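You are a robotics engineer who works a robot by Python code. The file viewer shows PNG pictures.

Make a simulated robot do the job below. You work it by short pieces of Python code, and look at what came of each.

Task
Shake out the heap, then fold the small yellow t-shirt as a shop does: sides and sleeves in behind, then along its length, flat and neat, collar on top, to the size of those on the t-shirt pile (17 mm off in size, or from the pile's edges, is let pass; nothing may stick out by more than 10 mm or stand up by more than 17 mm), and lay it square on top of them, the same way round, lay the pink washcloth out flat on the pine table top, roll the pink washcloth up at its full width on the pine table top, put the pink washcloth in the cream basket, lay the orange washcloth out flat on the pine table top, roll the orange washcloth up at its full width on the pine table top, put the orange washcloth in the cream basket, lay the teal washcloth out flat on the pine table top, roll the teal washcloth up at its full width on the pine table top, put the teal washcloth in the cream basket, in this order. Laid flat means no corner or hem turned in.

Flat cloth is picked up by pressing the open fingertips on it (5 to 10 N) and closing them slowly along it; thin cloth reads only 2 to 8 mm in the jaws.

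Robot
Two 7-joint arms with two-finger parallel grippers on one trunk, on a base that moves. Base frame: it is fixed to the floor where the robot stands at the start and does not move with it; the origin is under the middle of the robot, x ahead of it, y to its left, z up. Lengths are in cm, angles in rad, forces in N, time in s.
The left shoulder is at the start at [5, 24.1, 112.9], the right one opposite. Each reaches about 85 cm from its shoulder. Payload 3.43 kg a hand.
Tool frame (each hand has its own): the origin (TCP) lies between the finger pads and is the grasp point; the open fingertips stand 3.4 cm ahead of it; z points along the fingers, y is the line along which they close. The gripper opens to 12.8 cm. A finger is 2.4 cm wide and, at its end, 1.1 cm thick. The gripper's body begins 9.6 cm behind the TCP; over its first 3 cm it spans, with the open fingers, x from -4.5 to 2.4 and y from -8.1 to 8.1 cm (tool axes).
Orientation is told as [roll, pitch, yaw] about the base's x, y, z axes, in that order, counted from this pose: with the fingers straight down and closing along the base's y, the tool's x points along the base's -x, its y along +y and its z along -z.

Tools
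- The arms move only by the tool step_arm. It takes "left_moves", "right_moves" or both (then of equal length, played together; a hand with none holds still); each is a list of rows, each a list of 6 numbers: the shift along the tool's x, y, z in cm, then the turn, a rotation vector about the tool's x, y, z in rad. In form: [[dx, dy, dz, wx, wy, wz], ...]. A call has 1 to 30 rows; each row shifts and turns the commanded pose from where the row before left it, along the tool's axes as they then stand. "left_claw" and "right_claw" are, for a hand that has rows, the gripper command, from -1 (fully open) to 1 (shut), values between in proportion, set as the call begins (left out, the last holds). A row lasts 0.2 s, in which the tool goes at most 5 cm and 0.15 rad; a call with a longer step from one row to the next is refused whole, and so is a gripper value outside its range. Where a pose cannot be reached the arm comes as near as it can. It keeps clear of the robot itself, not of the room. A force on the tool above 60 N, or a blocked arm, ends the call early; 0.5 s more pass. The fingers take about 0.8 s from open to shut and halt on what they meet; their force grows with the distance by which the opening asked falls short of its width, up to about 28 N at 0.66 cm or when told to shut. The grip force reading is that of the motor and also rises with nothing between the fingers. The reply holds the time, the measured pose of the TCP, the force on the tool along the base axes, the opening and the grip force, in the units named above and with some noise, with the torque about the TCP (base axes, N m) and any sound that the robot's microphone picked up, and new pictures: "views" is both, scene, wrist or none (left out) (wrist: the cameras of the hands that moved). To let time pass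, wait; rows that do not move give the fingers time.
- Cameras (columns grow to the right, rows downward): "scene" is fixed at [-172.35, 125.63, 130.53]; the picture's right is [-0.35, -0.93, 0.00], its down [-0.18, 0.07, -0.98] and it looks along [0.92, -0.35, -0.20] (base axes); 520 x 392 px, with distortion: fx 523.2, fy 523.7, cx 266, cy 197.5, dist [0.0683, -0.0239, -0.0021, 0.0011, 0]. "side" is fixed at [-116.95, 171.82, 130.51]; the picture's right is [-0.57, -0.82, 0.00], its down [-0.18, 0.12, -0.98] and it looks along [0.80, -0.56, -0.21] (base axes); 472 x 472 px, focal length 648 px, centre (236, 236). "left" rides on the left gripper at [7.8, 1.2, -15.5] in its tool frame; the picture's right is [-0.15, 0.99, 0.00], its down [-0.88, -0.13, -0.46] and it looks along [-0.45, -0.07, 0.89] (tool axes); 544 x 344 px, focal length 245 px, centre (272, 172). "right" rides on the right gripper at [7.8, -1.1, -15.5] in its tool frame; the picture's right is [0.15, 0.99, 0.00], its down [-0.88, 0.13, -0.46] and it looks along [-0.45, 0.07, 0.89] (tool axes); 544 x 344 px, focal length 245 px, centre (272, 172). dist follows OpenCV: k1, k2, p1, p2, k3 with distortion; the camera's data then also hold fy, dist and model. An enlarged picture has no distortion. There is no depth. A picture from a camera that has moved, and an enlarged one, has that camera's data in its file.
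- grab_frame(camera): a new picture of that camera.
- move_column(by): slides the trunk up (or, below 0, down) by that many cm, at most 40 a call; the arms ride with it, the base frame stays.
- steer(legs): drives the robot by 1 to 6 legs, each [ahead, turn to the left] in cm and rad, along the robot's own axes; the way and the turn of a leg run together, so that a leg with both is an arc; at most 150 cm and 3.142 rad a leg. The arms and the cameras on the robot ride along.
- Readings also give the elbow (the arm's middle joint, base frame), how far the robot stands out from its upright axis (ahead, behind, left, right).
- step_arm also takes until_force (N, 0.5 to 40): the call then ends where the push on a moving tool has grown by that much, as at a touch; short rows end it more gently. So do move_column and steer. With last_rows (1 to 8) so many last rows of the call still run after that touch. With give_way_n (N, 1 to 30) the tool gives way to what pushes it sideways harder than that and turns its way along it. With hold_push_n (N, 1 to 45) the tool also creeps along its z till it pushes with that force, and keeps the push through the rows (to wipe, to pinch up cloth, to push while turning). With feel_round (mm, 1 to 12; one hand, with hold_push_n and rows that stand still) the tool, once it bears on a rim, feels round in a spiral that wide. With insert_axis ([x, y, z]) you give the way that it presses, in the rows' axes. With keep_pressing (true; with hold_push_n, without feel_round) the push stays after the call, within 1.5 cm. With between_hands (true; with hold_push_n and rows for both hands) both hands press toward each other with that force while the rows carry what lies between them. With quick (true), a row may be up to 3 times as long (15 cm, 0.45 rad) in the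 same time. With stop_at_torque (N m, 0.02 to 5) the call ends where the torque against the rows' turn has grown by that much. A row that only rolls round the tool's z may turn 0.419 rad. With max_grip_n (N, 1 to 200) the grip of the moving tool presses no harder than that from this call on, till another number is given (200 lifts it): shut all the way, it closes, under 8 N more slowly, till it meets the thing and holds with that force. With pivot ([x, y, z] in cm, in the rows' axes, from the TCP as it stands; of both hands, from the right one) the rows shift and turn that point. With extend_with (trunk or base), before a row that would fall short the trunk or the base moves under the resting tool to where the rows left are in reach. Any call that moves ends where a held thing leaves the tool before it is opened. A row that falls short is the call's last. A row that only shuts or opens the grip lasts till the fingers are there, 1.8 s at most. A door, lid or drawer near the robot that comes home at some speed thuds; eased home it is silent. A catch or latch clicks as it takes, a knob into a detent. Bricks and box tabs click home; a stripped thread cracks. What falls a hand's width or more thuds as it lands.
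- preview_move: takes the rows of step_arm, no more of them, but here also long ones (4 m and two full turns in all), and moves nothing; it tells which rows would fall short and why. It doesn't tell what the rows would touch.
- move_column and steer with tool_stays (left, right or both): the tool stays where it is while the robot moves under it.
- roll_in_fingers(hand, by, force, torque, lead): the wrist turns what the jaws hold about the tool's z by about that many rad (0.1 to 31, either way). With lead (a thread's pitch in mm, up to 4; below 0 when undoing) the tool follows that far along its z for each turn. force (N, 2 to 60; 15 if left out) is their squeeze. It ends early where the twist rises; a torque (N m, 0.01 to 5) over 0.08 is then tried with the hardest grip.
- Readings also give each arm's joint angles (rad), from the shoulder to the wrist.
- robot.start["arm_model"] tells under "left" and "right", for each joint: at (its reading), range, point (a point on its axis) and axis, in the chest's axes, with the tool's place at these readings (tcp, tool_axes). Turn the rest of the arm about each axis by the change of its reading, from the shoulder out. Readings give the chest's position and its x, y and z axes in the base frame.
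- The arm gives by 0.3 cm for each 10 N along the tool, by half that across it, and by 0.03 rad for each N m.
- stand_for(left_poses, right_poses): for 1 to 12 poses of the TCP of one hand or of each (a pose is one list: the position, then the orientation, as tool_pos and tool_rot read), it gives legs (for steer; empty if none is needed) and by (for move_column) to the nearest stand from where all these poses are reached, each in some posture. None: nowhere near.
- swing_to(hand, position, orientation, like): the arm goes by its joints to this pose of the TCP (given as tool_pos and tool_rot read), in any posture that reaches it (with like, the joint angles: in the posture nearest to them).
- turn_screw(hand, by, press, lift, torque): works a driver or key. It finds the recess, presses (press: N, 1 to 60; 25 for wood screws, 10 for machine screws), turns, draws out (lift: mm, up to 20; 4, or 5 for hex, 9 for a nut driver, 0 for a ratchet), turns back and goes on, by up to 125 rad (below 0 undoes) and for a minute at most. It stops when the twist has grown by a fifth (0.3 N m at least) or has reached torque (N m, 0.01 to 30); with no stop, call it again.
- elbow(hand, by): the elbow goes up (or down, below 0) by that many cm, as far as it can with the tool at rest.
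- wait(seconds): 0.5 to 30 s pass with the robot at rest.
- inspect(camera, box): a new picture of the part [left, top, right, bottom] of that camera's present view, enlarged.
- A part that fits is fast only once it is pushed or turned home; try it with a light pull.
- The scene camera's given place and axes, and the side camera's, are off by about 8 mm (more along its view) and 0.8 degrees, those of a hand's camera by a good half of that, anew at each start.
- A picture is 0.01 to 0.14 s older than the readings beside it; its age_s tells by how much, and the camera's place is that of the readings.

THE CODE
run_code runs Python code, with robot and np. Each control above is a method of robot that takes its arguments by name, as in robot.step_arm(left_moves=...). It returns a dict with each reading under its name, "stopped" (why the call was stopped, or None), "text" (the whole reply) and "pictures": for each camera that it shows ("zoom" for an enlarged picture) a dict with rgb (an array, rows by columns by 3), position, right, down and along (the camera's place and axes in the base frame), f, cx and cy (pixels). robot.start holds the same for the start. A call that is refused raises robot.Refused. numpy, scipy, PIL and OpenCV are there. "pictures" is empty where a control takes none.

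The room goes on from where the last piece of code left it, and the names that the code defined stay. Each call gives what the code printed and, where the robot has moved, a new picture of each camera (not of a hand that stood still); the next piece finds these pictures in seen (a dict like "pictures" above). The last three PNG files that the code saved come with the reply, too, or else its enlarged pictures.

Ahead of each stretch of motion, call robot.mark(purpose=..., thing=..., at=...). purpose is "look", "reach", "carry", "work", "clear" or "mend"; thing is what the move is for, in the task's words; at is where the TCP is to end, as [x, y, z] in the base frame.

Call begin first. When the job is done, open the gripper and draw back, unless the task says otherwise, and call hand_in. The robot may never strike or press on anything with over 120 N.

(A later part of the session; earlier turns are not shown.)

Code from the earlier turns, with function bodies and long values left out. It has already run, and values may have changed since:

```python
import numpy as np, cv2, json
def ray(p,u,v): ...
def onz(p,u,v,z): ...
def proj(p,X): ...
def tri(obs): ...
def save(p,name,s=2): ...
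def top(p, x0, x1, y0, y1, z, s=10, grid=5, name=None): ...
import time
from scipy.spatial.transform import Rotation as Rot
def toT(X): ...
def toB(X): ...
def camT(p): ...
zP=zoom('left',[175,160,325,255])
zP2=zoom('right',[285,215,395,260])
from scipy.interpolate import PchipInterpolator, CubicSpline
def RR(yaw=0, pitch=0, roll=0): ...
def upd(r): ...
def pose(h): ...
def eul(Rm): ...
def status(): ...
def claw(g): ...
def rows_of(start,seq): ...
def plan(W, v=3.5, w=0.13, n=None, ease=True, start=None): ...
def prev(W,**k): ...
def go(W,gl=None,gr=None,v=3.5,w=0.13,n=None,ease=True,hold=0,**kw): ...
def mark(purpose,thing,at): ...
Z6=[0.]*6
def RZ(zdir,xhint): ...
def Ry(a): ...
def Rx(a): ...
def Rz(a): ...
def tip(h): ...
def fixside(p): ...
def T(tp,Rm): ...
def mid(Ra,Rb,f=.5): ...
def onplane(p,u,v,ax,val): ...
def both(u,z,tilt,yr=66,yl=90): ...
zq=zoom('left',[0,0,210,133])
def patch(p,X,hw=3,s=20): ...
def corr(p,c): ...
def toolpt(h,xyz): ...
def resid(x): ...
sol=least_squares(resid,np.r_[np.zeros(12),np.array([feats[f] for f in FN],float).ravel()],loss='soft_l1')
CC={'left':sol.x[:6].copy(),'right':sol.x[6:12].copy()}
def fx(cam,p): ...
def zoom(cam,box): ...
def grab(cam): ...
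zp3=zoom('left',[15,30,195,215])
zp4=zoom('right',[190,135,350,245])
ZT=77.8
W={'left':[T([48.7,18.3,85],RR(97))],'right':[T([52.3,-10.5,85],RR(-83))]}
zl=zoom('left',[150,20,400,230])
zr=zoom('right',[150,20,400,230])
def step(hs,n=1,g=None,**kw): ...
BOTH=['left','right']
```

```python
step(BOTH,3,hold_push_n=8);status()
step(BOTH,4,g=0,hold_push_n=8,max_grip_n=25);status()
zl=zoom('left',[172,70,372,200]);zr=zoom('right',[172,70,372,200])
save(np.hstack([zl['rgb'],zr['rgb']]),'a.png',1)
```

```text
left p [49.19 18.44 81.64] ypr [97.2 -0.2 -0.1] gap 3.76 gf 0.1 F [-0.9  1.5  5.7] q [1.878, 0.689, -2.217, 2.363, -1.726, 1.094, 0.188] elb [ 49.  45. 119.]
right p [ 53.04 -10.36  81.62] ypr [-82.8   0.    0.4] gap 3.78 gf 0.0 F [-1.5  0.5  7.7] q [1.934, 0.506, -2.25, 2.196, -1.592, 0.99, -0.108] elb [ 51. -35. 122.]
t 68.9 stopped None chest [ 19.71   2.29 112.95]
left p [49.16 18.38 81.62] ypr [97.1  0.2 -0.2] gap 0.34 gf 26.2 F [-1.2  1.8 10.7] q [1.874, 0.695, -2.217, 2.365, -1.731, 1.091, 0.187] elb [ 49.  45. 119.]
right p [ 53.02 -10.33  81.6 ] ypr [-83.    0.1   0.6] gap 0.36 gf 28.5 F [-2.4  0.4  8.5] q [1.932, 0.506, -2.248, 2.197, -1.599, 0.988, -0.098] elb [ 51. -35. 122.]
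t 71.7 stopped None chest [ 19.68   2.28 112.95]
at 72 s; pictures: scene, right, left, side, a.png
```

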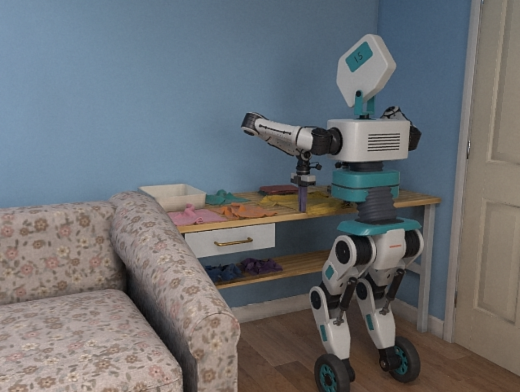

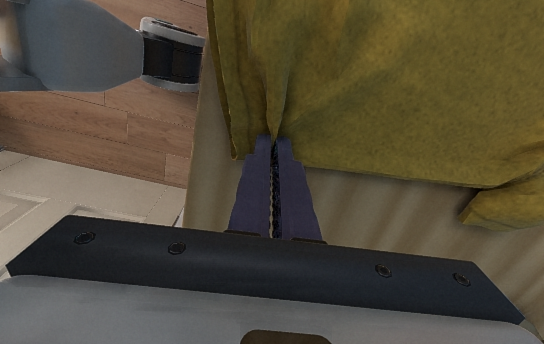

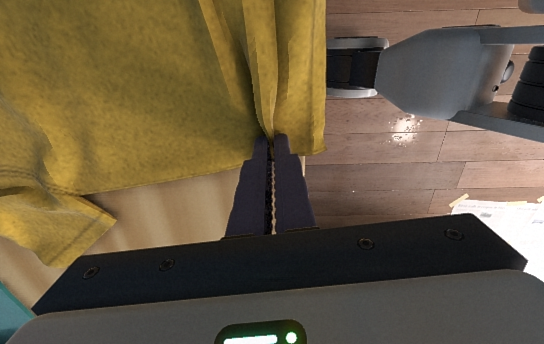

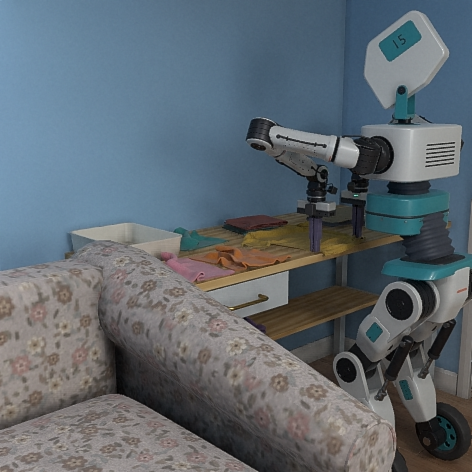

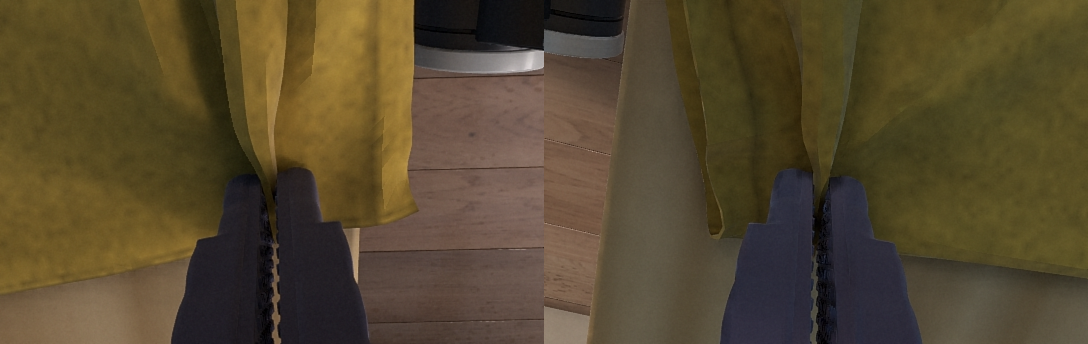

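```python
SEP=29.0
def hemp(c,z,phi,tl,tr,ll=0,lr=0,sep=None):
    s=(sep or SEP)/2;e=np.array([np.cos(np.radians(phi)),np.sin(np.radians(phi)),0]);C=np.array([c[0],c[1],z],float)
    return (T(C+s*e,Rz(phi-90)@Ry(-tl)@Rx(ll)@RR(90)),T(C-s*e,Rz(phi-90)@Ry(-tr)@Rx(lr)@RR(-90)))
def WW(pts): return {'left':[p[0] for p in pts],'right':[p[1] for p in pts]}
pts=[hemp((54,4),100,97,5,5),hemp((56,2),123,85,30,25),hemp((60,-8),123,42,40,20,10),hemp((62,-17),123,0,45,15,22)]
W=WW(pts);prev(W,v=3.6)
```

```text
26 every row is in reach
at 72 s; pictures: scene, side
```

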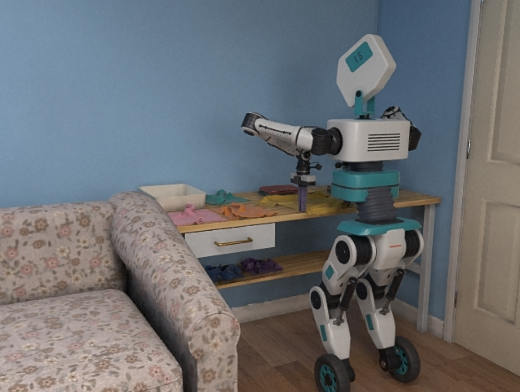

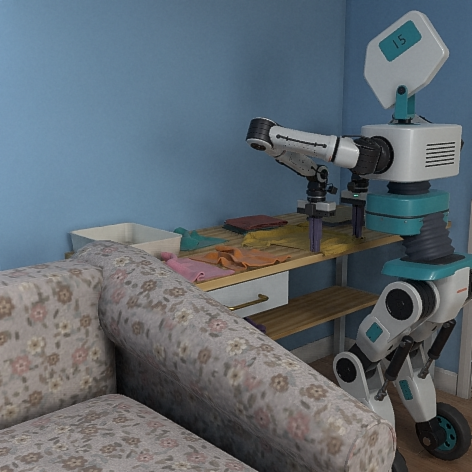

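```python
def ppath(fn,params,v=3.0,w=0.12,hs=BOTH):
    # fn(*params)->(left pose,right pose) or dict; smooth spline in the parameters, evenly timed
    P=np.array(params,float);K=len(P)
    def ev(x):
        o=fn(*x);return o if isinstance(o,dict) else dict(zip(hs,o))
    def dist(a,b): return max(max(np.linalg.norm(a[h][0]-b[h][0])/v,Rot.from_matrix(a[h][1].T@b[h][1]).magnitude()/w) for h in a)
    E=[ev(x) for x in P];tt=np.r_[0,np.cumsum([max(1e-3,dist(E[i],E[i+1])) for i in range(K-1)])]
    sp=PchipInterpolator(tt,P);ts=np.linspace(0,tt[-1],200);Es=[ev(sp(t)) for t in ts]
    cum=np.r_[0,np.cumsum([dist(Es[i],Es[i+1]) for i in range(199)])]
    N=max(2,int(np.ceil(cum[-1]+1.6)));wt=np.ones(N)
    if N>=4: wt[0]=wt[-1]=.4;wt[1]=wt[-2]=.8
    seq=[ev(sp(np.interp(c,cum,ts))) for c in np.cumsum(wt)/wt.sum()*cum[-1]]
    return {h:rows_of(pose(h),[s[h] for s in seq]) for h in E[0]}
def run(rows,gl=None,gr=None,hold=0,**kw):
    rows={h:rows[h]+[Z6]*hold for h in rows};N=len(list(rows.values())[0])
    for i in range(0,N,30):
        a={h+'_moves':rows[h][i:i+30] for h in rows}
        if gl is not None: a['left_claw']=claw(gl)
        if gr is not None: a['right_claw']=claw(gr)
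        r=upd(robot.step_arm(**a,**kw))
        if r['stopped']: print('STOP',r['stopped']);break
    extra=[l for l in r['text'].split('\n') if not any(l.startswith(s) for s in ['time_s','left_','right_','trunk tr','robot x','stands','chest','at ','left joints allow','right joints allow'])]
    if extra: print(extra)
    return r
def pv(rows):
    N=len(list(rows.values())[0]);k=int(np.ceil(N/30));rr={}
    for h in rows:
        p,Rm=np.zeros(3),np.eye(3);seq=[]
        for x in rows[h]:
            p=p+Rm@np.array(x[:3]);Rm=Rm@Rot.from_rotvec(x[3:]).as_matrix();seq.append((p,Rm))
        rr[h]=rows_of((np.zeros(3),np.eye(3)),seq[(N-1)%k::k])
    t=robot.preview_move(**{h+'_moves':rr[h] for h in rr})['text'];print(N,'rows:',t);return 'every row is in reach' in t
hf=lambda cu,cv,z,phi,tl,tr,ll,lr: hemp((cu,cv),z,phi,tl,tr,ll,lr)
c0=(tip('left')+tip('right'))/2
rows=ppath(hf,[[c0[0],c0[1],78.3,97.6,0,0,0,0],[54,4,100,97,5,5,0,0],[56,2,122,85,30,25,0,0],[60,-8,124,42,40,20,10,0],[62,-17,123,0,45,15,22,0]],v=3.2)
if pv(rows):
    mark('mend','yellow t-shirt',[76,-15,125]);run(rows,hold=2);status()
    time.sleep(2);zs=zoom('side',[250,80,400,240]);save(zs,'a.png',2)
```

```text
28 rows: every row is in reach
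left p [ 75.36 -14.88 124.56] ypr [ 15.9 -15.1 -46.9] gap 0.34 gf 24.8 F [ 0.2  1.5 -3.4] q [2.056, -0.026, -1.389, 0.939, -1.269, 1.127, -1.902] elb [ 52.  24. 128.]
right p [ 47.75 -16.04 126.07] ypr [179.9  -0.1  15.1] gap 0.34 gf 28.1 F [-4.1 -0.2  1.4] q [2.936, 0.456, -2.065, 1.651, -0.557, 2.002, 0.955] elb [ 32. -34. 141.]
t 77.8 stopped None chest [ 19.76   2.31 112.93]
at 80 s; pictures: scene, right, left, side, a.png
```

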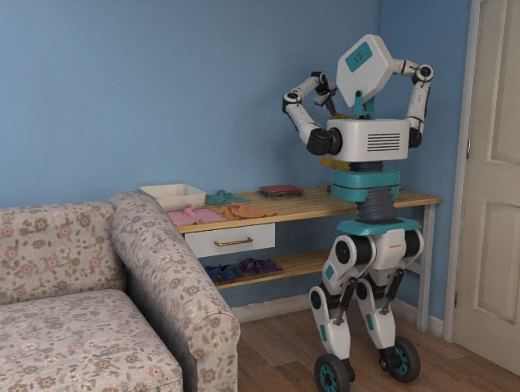

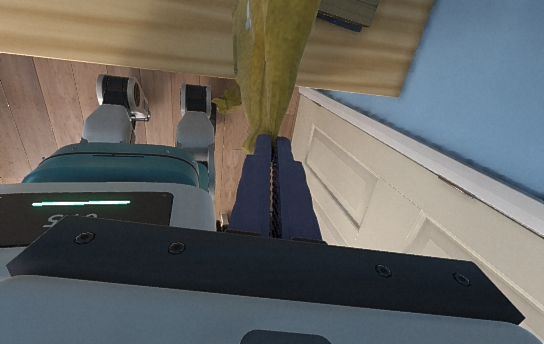

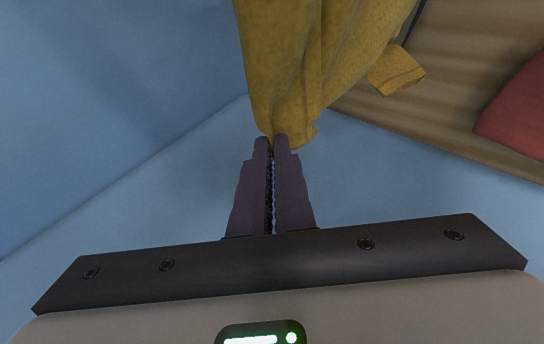

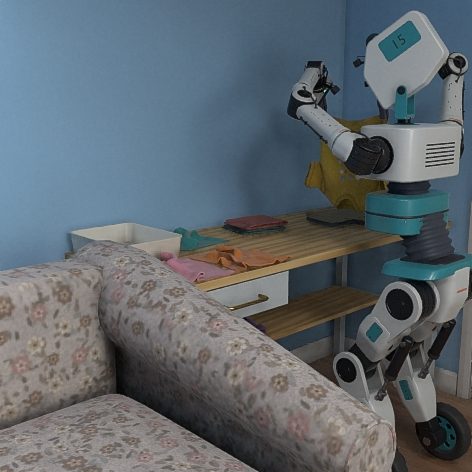

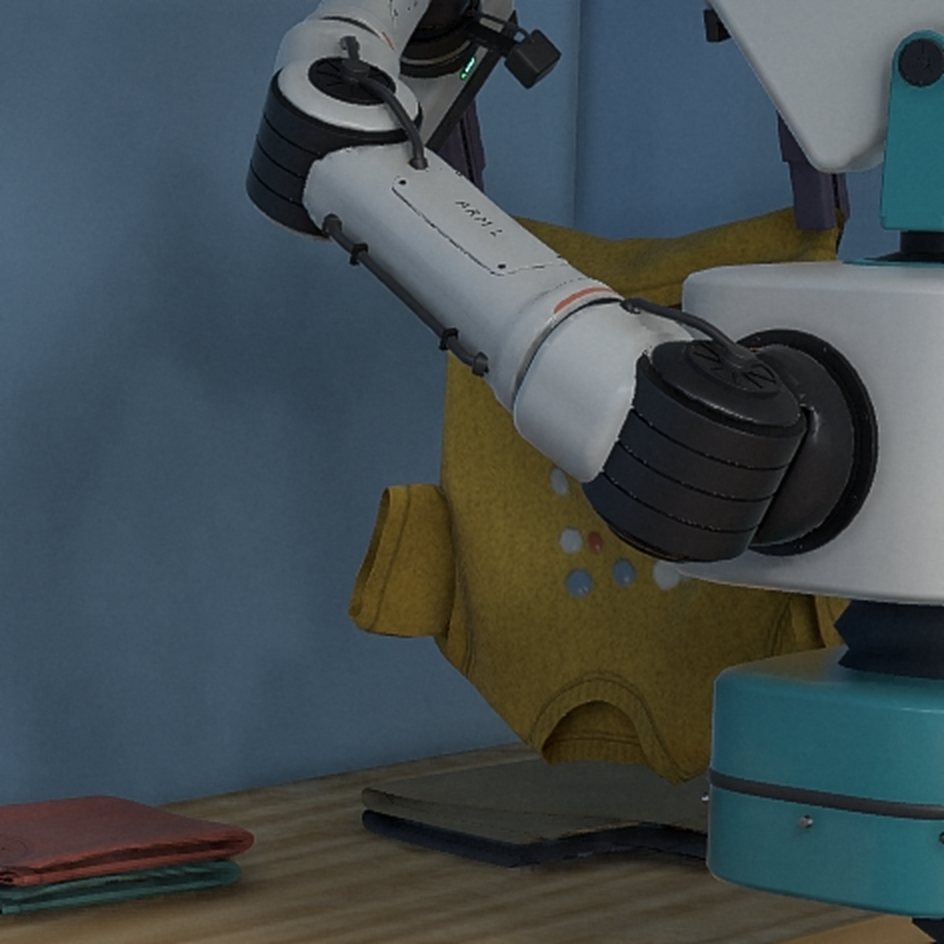

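```python
zl=zoom('left',[330,0,460,110]);zr=zoom('right',[190,40,320,140]);zc=zoom('scene',[290,100,420,200])
save(zl,'a.png',2);save(zr,'b.png',2);save(zc,'c.png',2)
for nm,uv in dict(cL=(545,762),cR=(685,785),shF=(470,675),pit=(442,487)).items(): print(nm,onplane(zs,uv[0]/2,uv[1]/2,1,-17))
```

```text
cL [ 68.24 -17.    86.21]
cR [ 56.54 -17.    86.17]
shF [ 75.03 -17.    91.42]
pit [ 78.   -17.   104.13]
at 80 s; pictures: a.png, b.png, c.png
```

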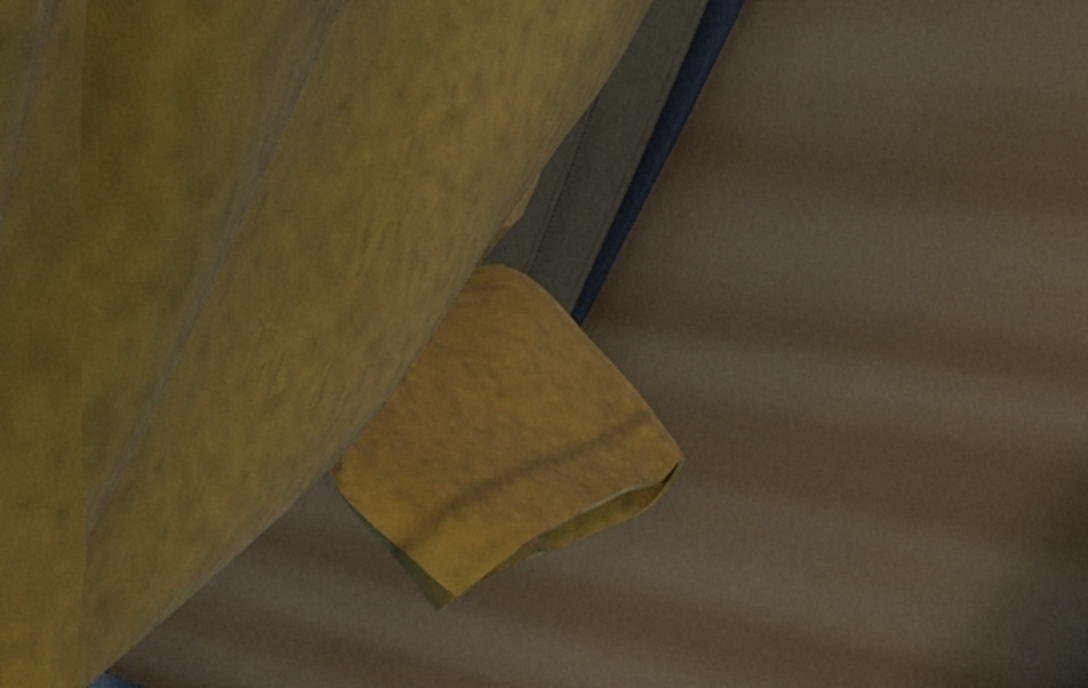

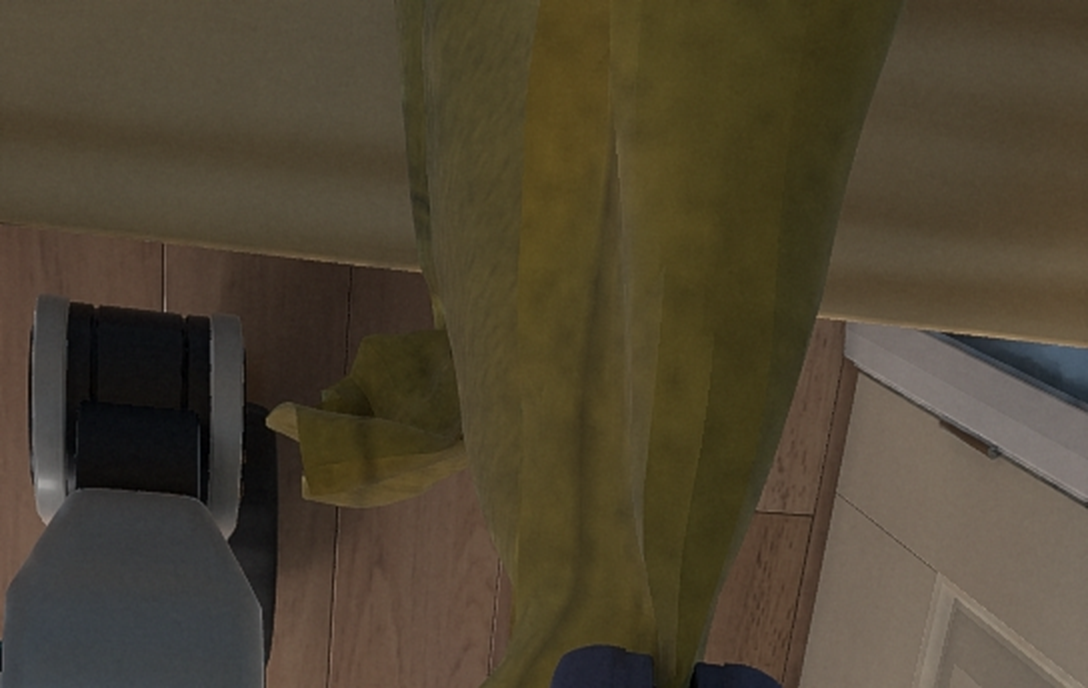

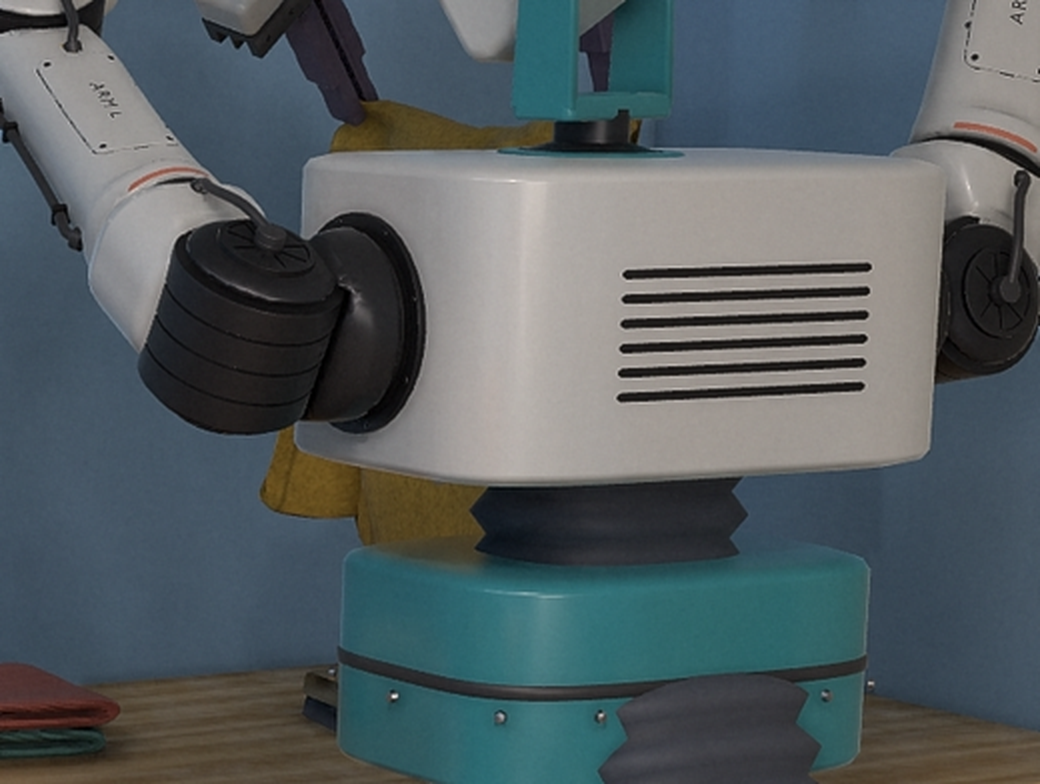

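```python
print('cuff top',tri([(zl,683/2,460/2),(zs,350/2,612/2)]))
print('cuff bot',tri([(zl,445/2,600/2),(zs,385/2,487/2)]))
print('pit',tri([(zl,335/2,475/2),(zs,442/2,487/2)]))
print('root top',tri([(zl,497/2,265/2),(zs,437/2,637/2)]))
print('cuff top',tri([(zc,263/2,497/2),(zs,350/2,612/2)]))
print('near',[onz(zr,x/2,y/2,z) for x,y,z in [(268,418,98),(305,495,103),(465,445,103),(360,335,95)]])
```

```text
cuff top (array([ 82.77, -14.02,  95.13]), [array([ 3.7, 12.2]), array([4., 1.])])
cuff bot (array([ 81.73, -15.71, 103.87]), [array([1.8, 5.8]), array([1.7, 0.4])])
pit (array([ 79.42, -18.59, 103.93]), [array([-0.5, -1.3]), array([-0.4, -0.2])])
root top (array([ 80.05, -19.92,  93.21]), [array([3.2, 7.8]), array([2.8, 0.3])])
cuff top (array([ 87.76, -18.84,  92.97]), [array([ 0.5, -9.6]), array([-0. ,  9.6])])
near [array([ 45.58, -14.11,  98.  ]), array([ 45.12, -14.63, 103.  ]), array([ 46.54, -18.06, 103.  ]), array([ 47.23, -16.55,  95.  ])]
at 80 s; pictures: none, as the robot has not moved
```

```python
rows=ppath(hf,[[62,-17,123,0,45,15,22,0],[67.5,-19,118,0,45,12,28,0],[68,-13,112,0,42,10,25,0],[68,-2,103,0,32,8,18,0],[68,4,97.5,0,24,5,13,0]],v=2.2)
if pv(rows):
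    mark('mend','yellow t-shirt',[82.5,18.5,83]);run(rows);status()
    zs=zoom('side',[250,130,400,260]);save(zs,'a.png',2)
```

```text
20 rows: every row is in reach
left p [ 81.8    5.36 100.49] ypr [  5.3 -11.9 -24.5] gap 0.32 gf 25.1 F [ 1.9 -0.1 -1.8] q [1.754, 0.332, -1.604, 1.126, -1.304, 1.213, -2.313] elb [ 54.  35. 118.]
right p [ 53.4    4.31 100.8 ] ypr [-179.9   -0.3    5.2] gap 0.34 gf 27.9 F [-4.1  0.6  1.9] q [2.412, 0.016, -2.019, 1.763, -0.744, 1.23, 1.351] elb [ 46. -20. 135.]
t 84.9 stopped None chest [ 19.77   2.31 112.87]
at 85 s; pictures: scene, right, left, side, a.png
```

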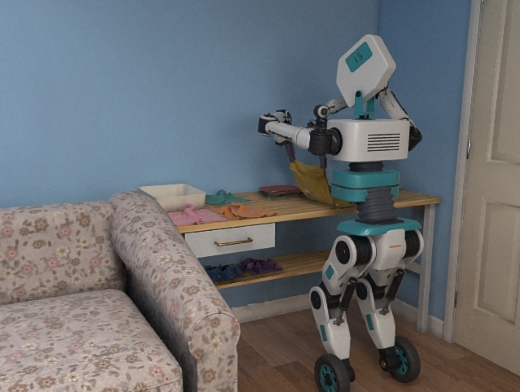

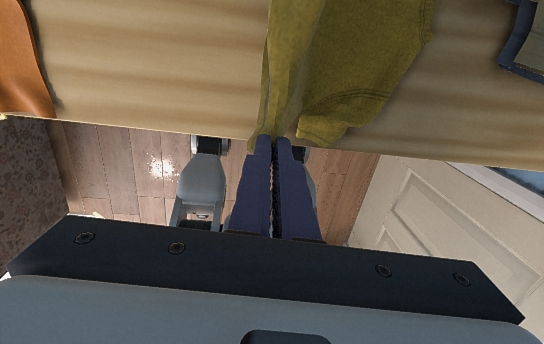

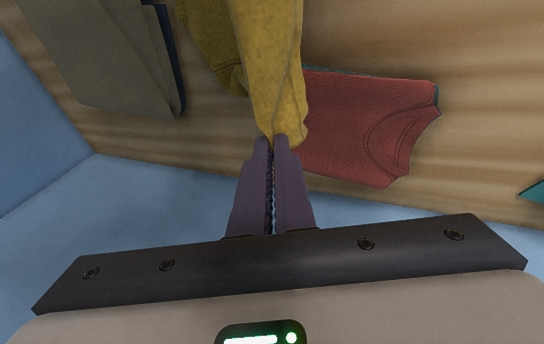

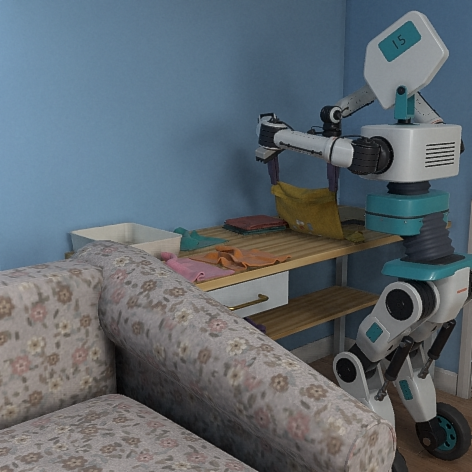

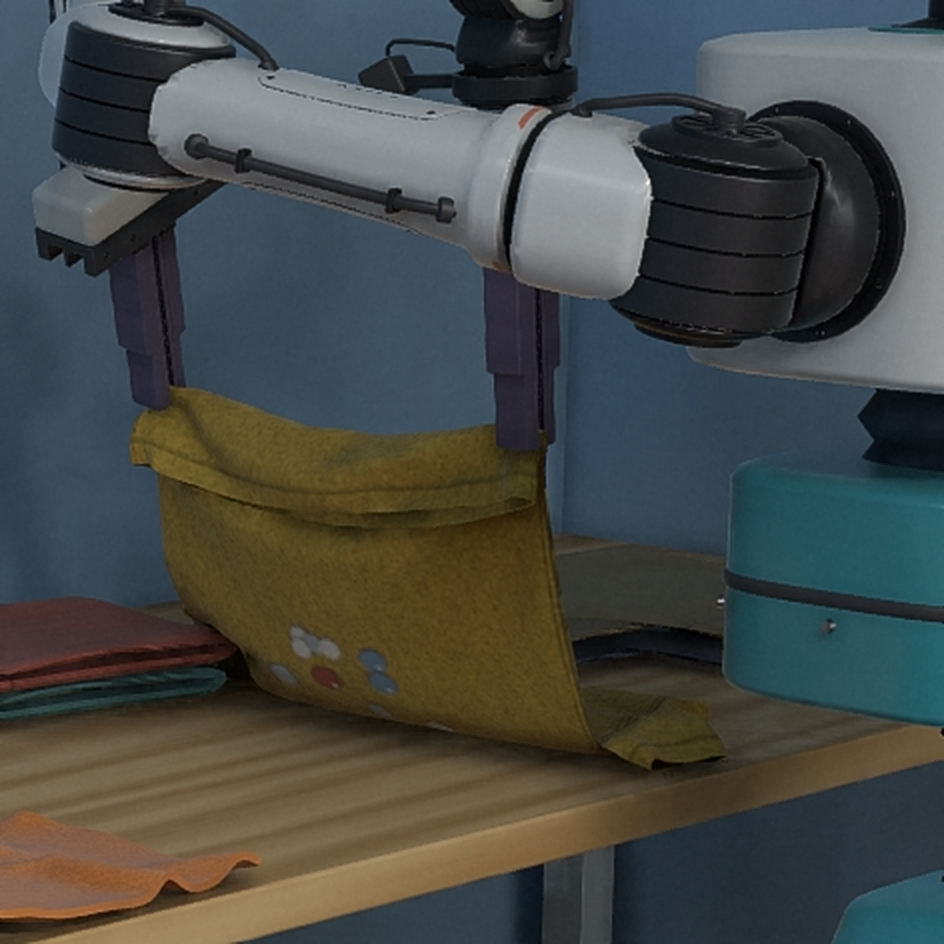

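```python
zl=zoom('left',[130,0,330,130]);zr=zoom('right',[240,0,480,160]);zpile=zoom('left',[280,50,460,200])
save(zl,'a.png',2);top(zr,42,72,-26,6,ZT+.5,s=25,name='b.png',grid=2);top(zl,70,100,-26,6,ZT+.5,s=25,name='c.png',grid=2);
```

```text
at 85 s; pictures: a.png, b.png, c.png
```

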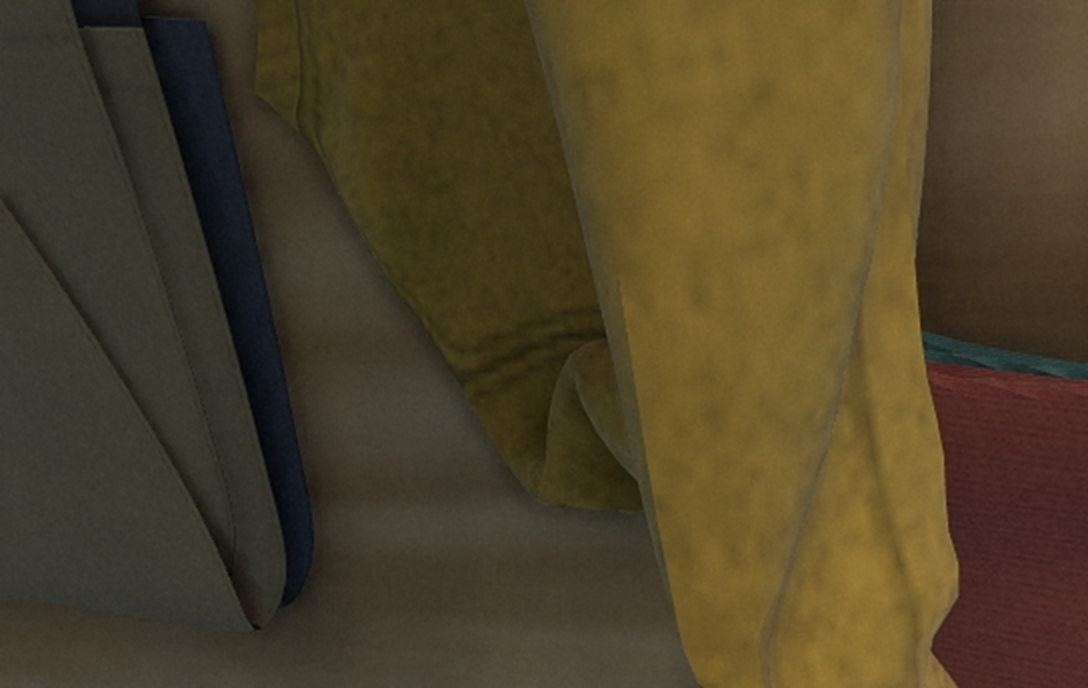

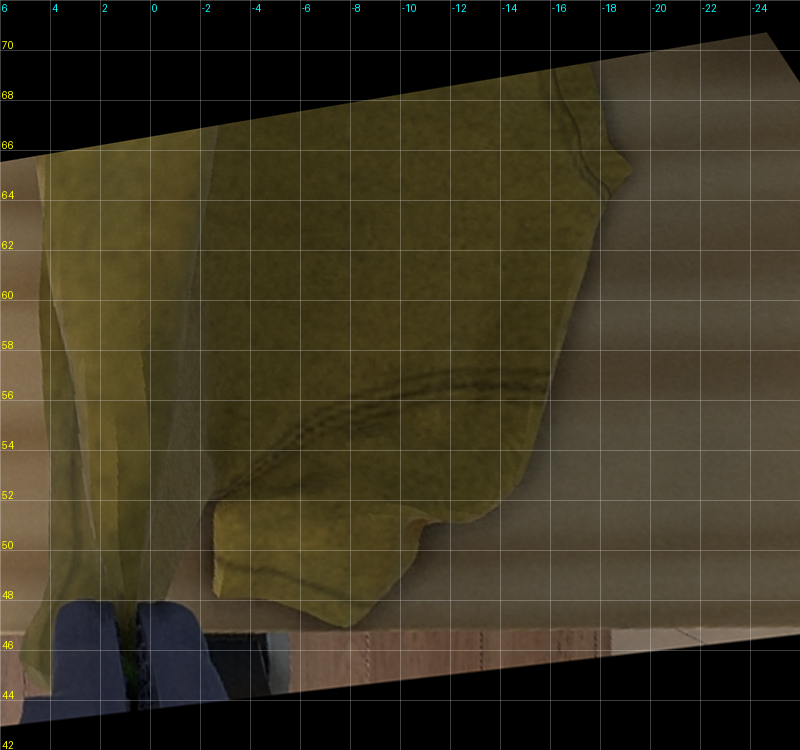

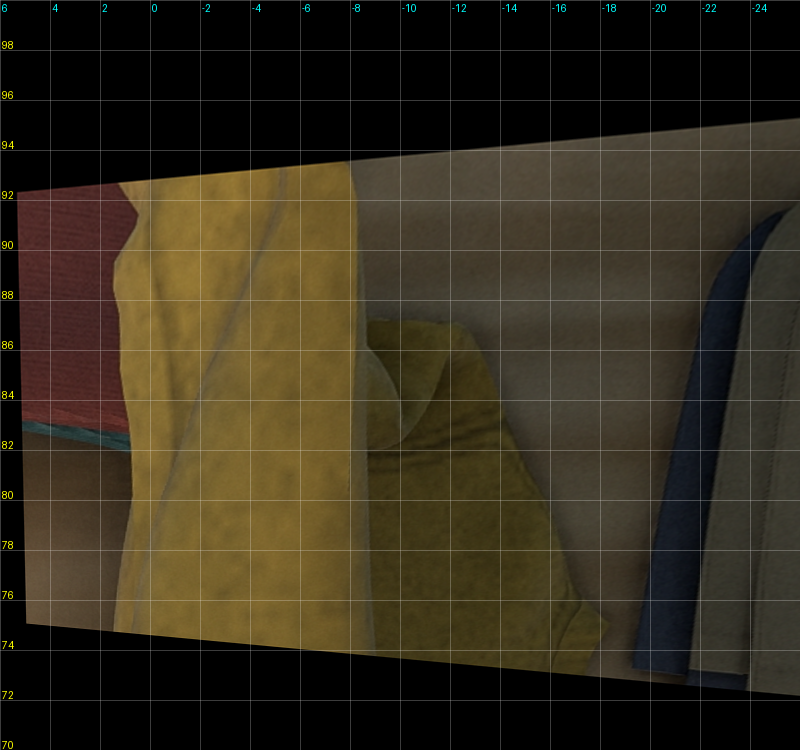

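```python
rows=ppath(hf,[[68,4,97.5,0,24,5,13,0],[68.3,12,90,0,8,-5,11,0],[68.5,19,83.5,0,-18,-18,11,0],[68.5,19.5,80.2,0,-22,-22,11,0]],v=2.0)
if pv(rows):
    run(rows);status()
    zs=zoom('side',[220,160,380,270]);save(zs,'a.png',2)
```

```text
14 rows: every row is in reach
left p [82.31 18.14 83.31] ypr [ -4.2 -10.3  22.5] gap 0.32 gf 25.1 F [-1.2 -1.2  0.9] q [1.63, 0.101, -2.044, 0.935, -1.653, 1.382, -2.307] elb [ 56.  28. 114.]
right p [54.   18.29 83.49] ypr [-180.    -0.1  -22.3] gap 0.34 gf 28.1 F [-3.7  0.1  2.4] q [1.984, -0.197, -2.197, 1.693, -1.157, 0.482, 1.609] elb [ 53. -14. 124.]
t 88.7 stopped None chest [ 19.75   2.29 112.99]
at 89 s; pictures: scene, right, left, side, a.png
```

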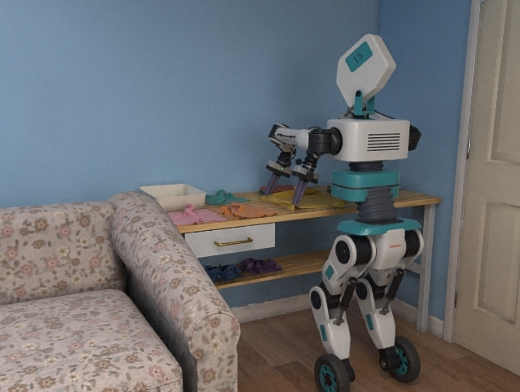

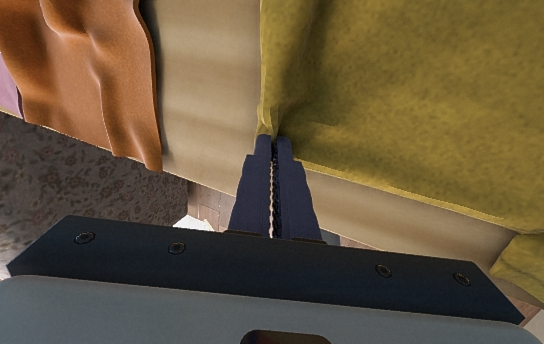

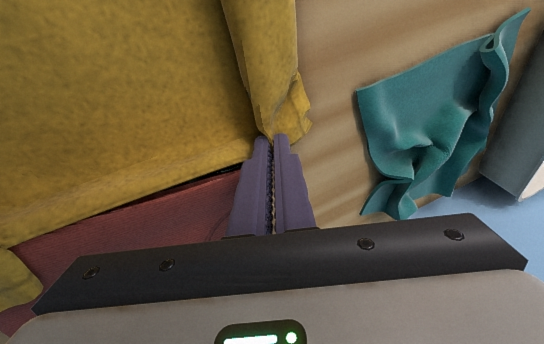

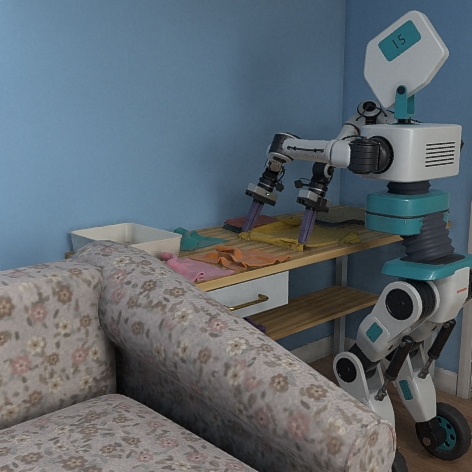

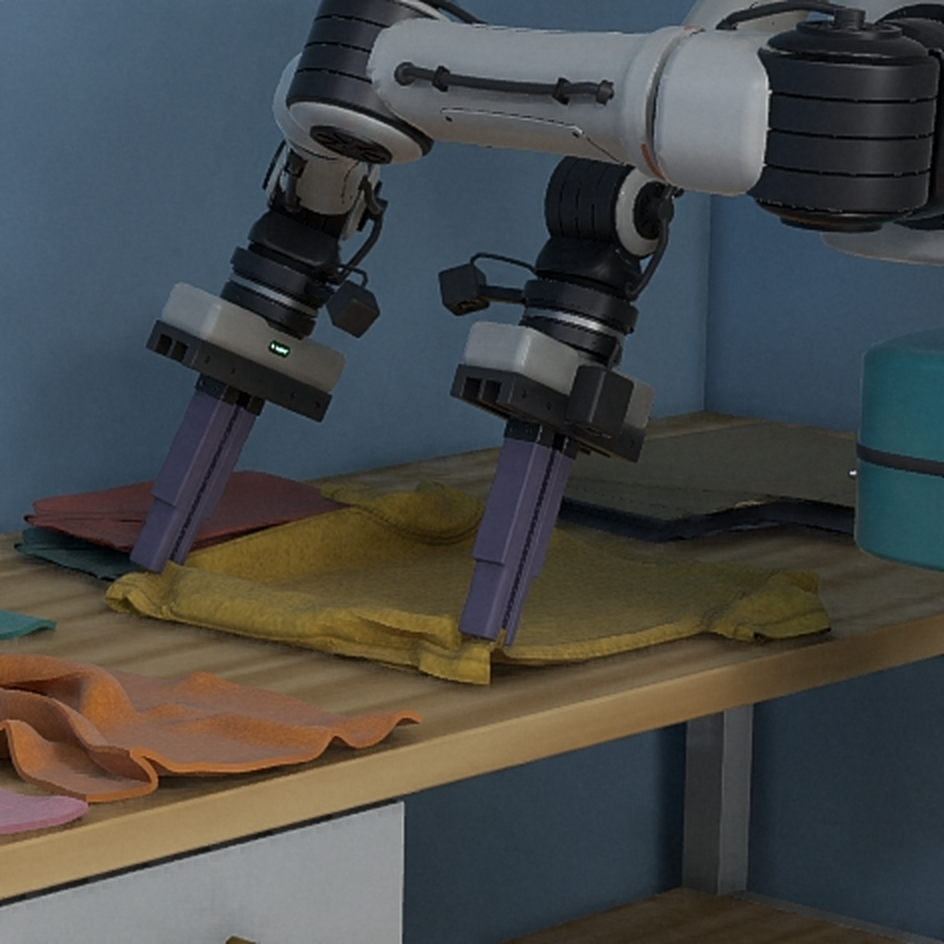

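```python
rows=ppath(hf,[[68.5,19.5,80.2,0,-22,-22,11,0],[68.5,19.3,84.5,0,-38,-38,11,0]],v=2.0)
if pv(rows):
    run(rows)
    mark('clear','yellow t-shirt',[80,18,90])
    step(BOTH,2,g=7);status()
    zs=zoom('side',[220,160,380,270]);save(zs,'a.png',2)
```

```text
4 rows: every row is in reach
left p [82.42 17.26 87.27] ypr [-6.8 -8.6 38.4] gap 6.99 gf 0.1 F [ 2.1 -3.3  5. ] q [1.632, -0.119, -2.129, 0.71, -1.698, 1.587, -2.379] elb [ 55.  21. 114.]
right p [54.02 17.15 87.18] ypr [179.9   0.  -38. ] gap 6.97 gf 0.0 F [-2.9  0.6  2.1] q [2.07, -0.042, -2.285, 1.899, -1.299, 0.115, 1.698] elb [ 53. -19. 127.]
t 91.5 stopped None chest [ 19.75   2.29 112.98]
at 92 s; pictures: scene, right, left, side, a.png
```

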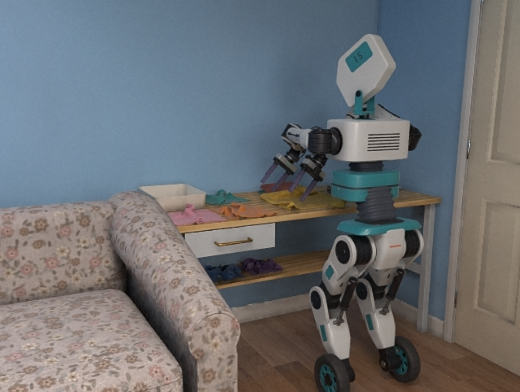

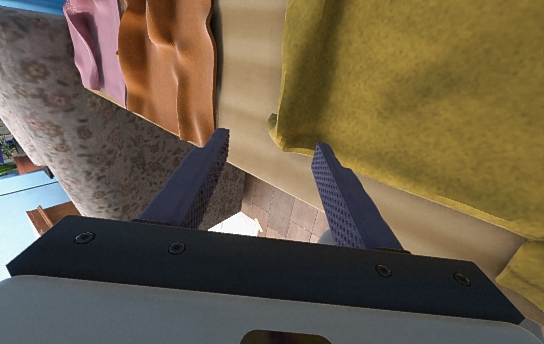

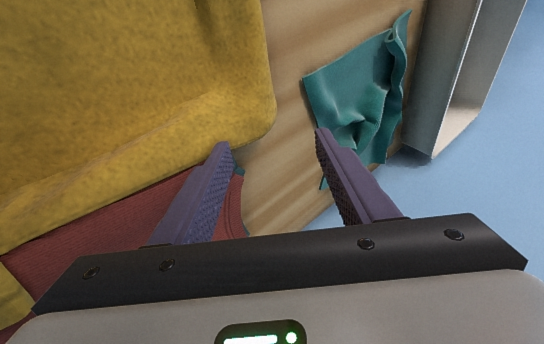

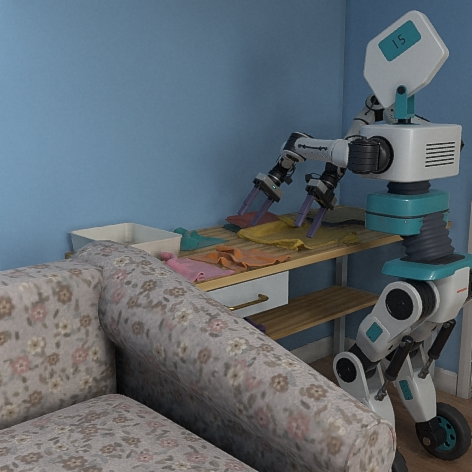

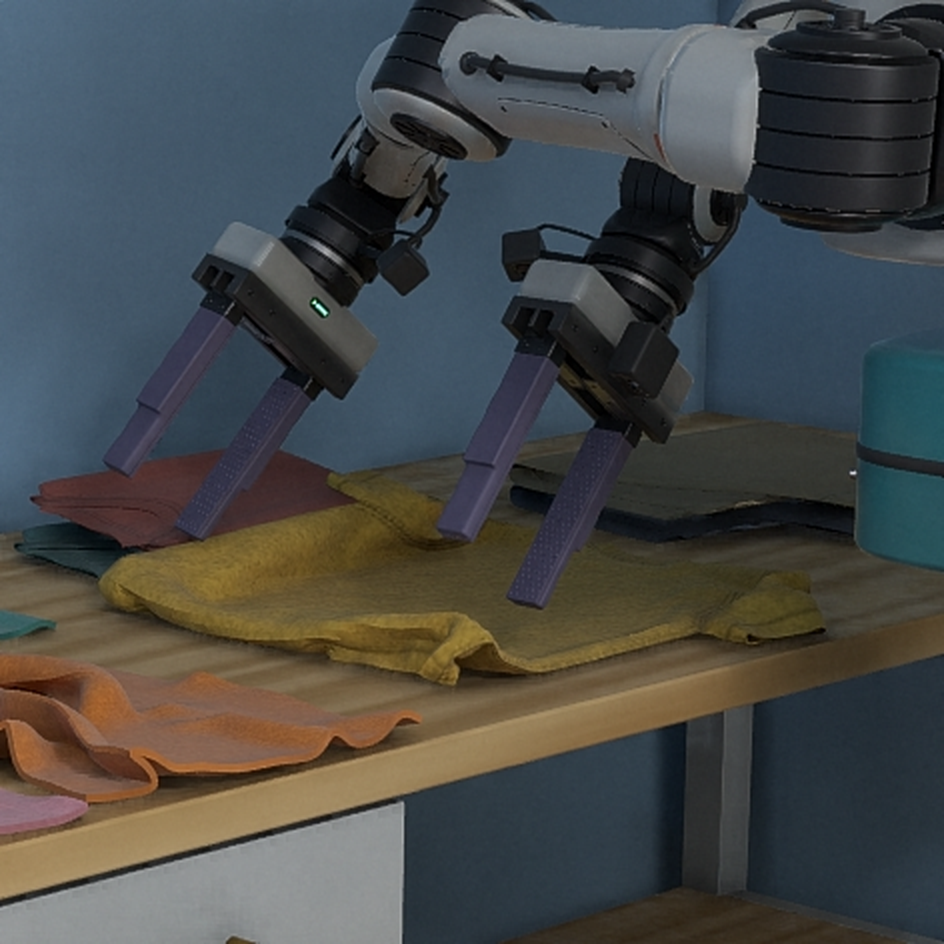

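```python
pl,Rl=pose('left');pr,Rr=pose('right')
W={'left':[(pl+[-0.5,0,6],Rl),([66,24,106],RR(60))],'right':[(pr+[0,0,6],Rr),([62,-4,108],RR(-110))]}
prev(W);go(W,v=3);status()
zs=zoom('side',[220,160,380,270]);save(zs,'a.png',2)
```

```text
14 every row is in reach
["left joints allow a turn about the tool's z of: [1.745, -4.538]", "right joints allow a turn about the tool's z of: [3.491, -3.142]"]
left p [ 66.01  24.07 105.9 ] ypr [60.2  0.1  0.2] gap 7.01 gf 0.1 F [0.4 0.3 0.2] q [2.091, 0.74, -1.766, 1.639, -1.178, 1.709, -1.204] elb [ 46.  46. 125.]
right p [ 61.95  -3.95 108.02] ypr [-110.1    0.2    0.2] gap 6.97 gf 0.2 F [-3.4  0.9  2.4] q [2.145, 0.377, -1.712, 1.611, -1.04, 1.627, -0.009] elb [ 50. -31. 129.]
t 95.0 stopped None chest [ 19.78   2.31 113.02]
at 95 s; pictures: scene, right, left, side, a.png
```

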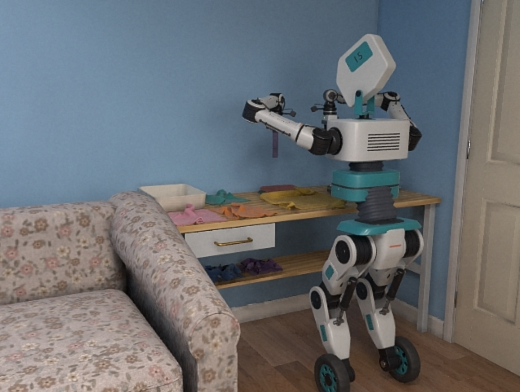

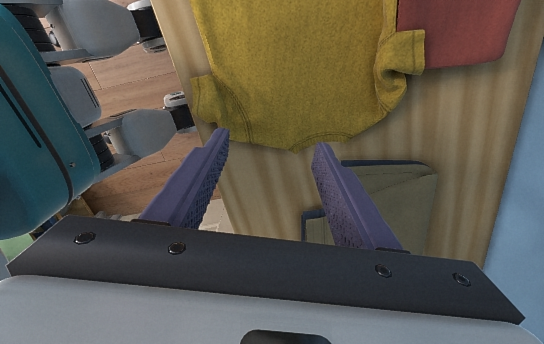

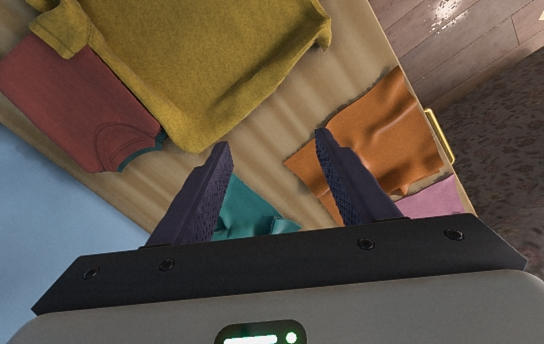

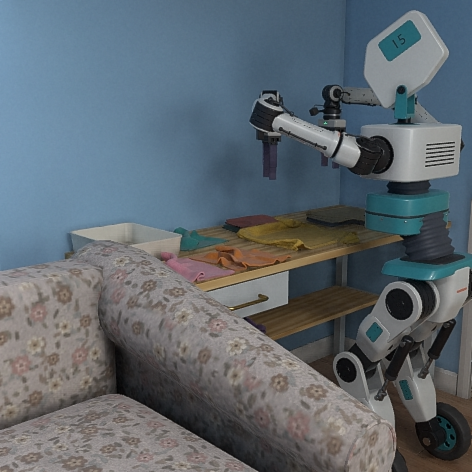

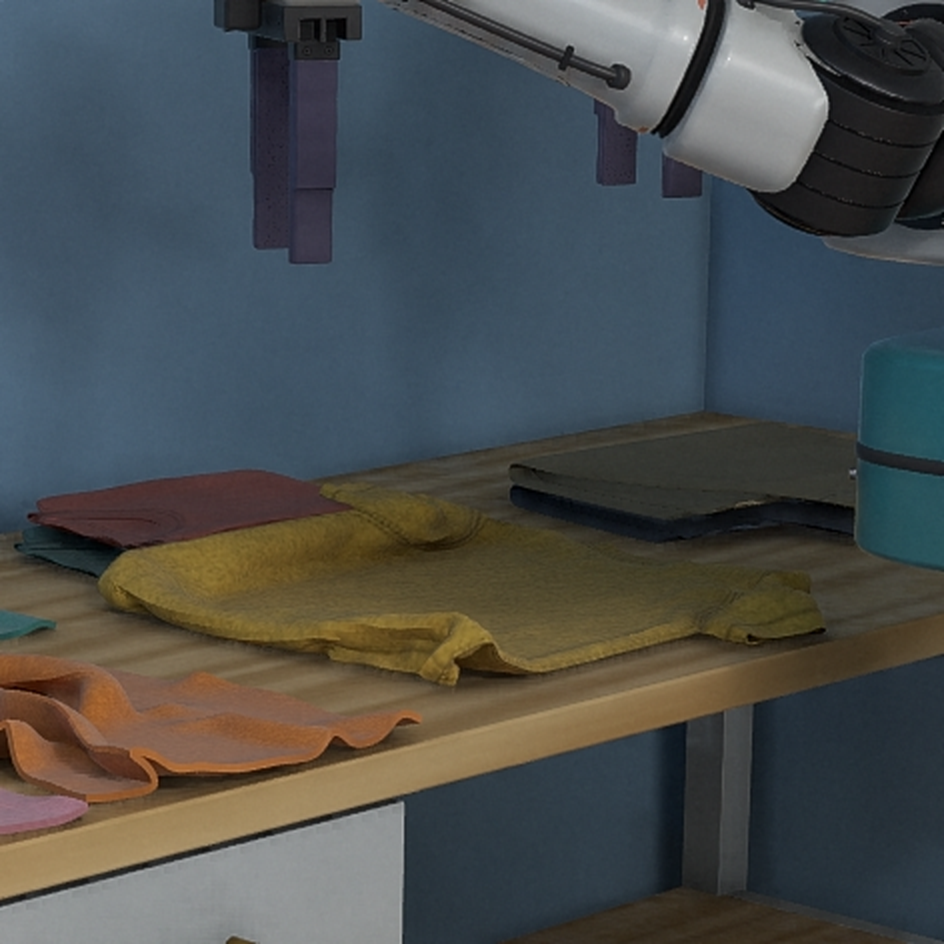

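```python
zl=zoom('left',[0,0,340,215]);zr=zoom('right',[170,0,530,200])
top(zl,42,106,-24,30,ZT+.5,s=18,name='a.png');top(zr,42,106,-24,30,ZT+.5,s=18,name='b.png')
top(zl,78,106,-10,24,80.8,s=28,name='c.png',grid=2);
```

```text
at 95 s; pictures: a.png, b.png, c.png
```

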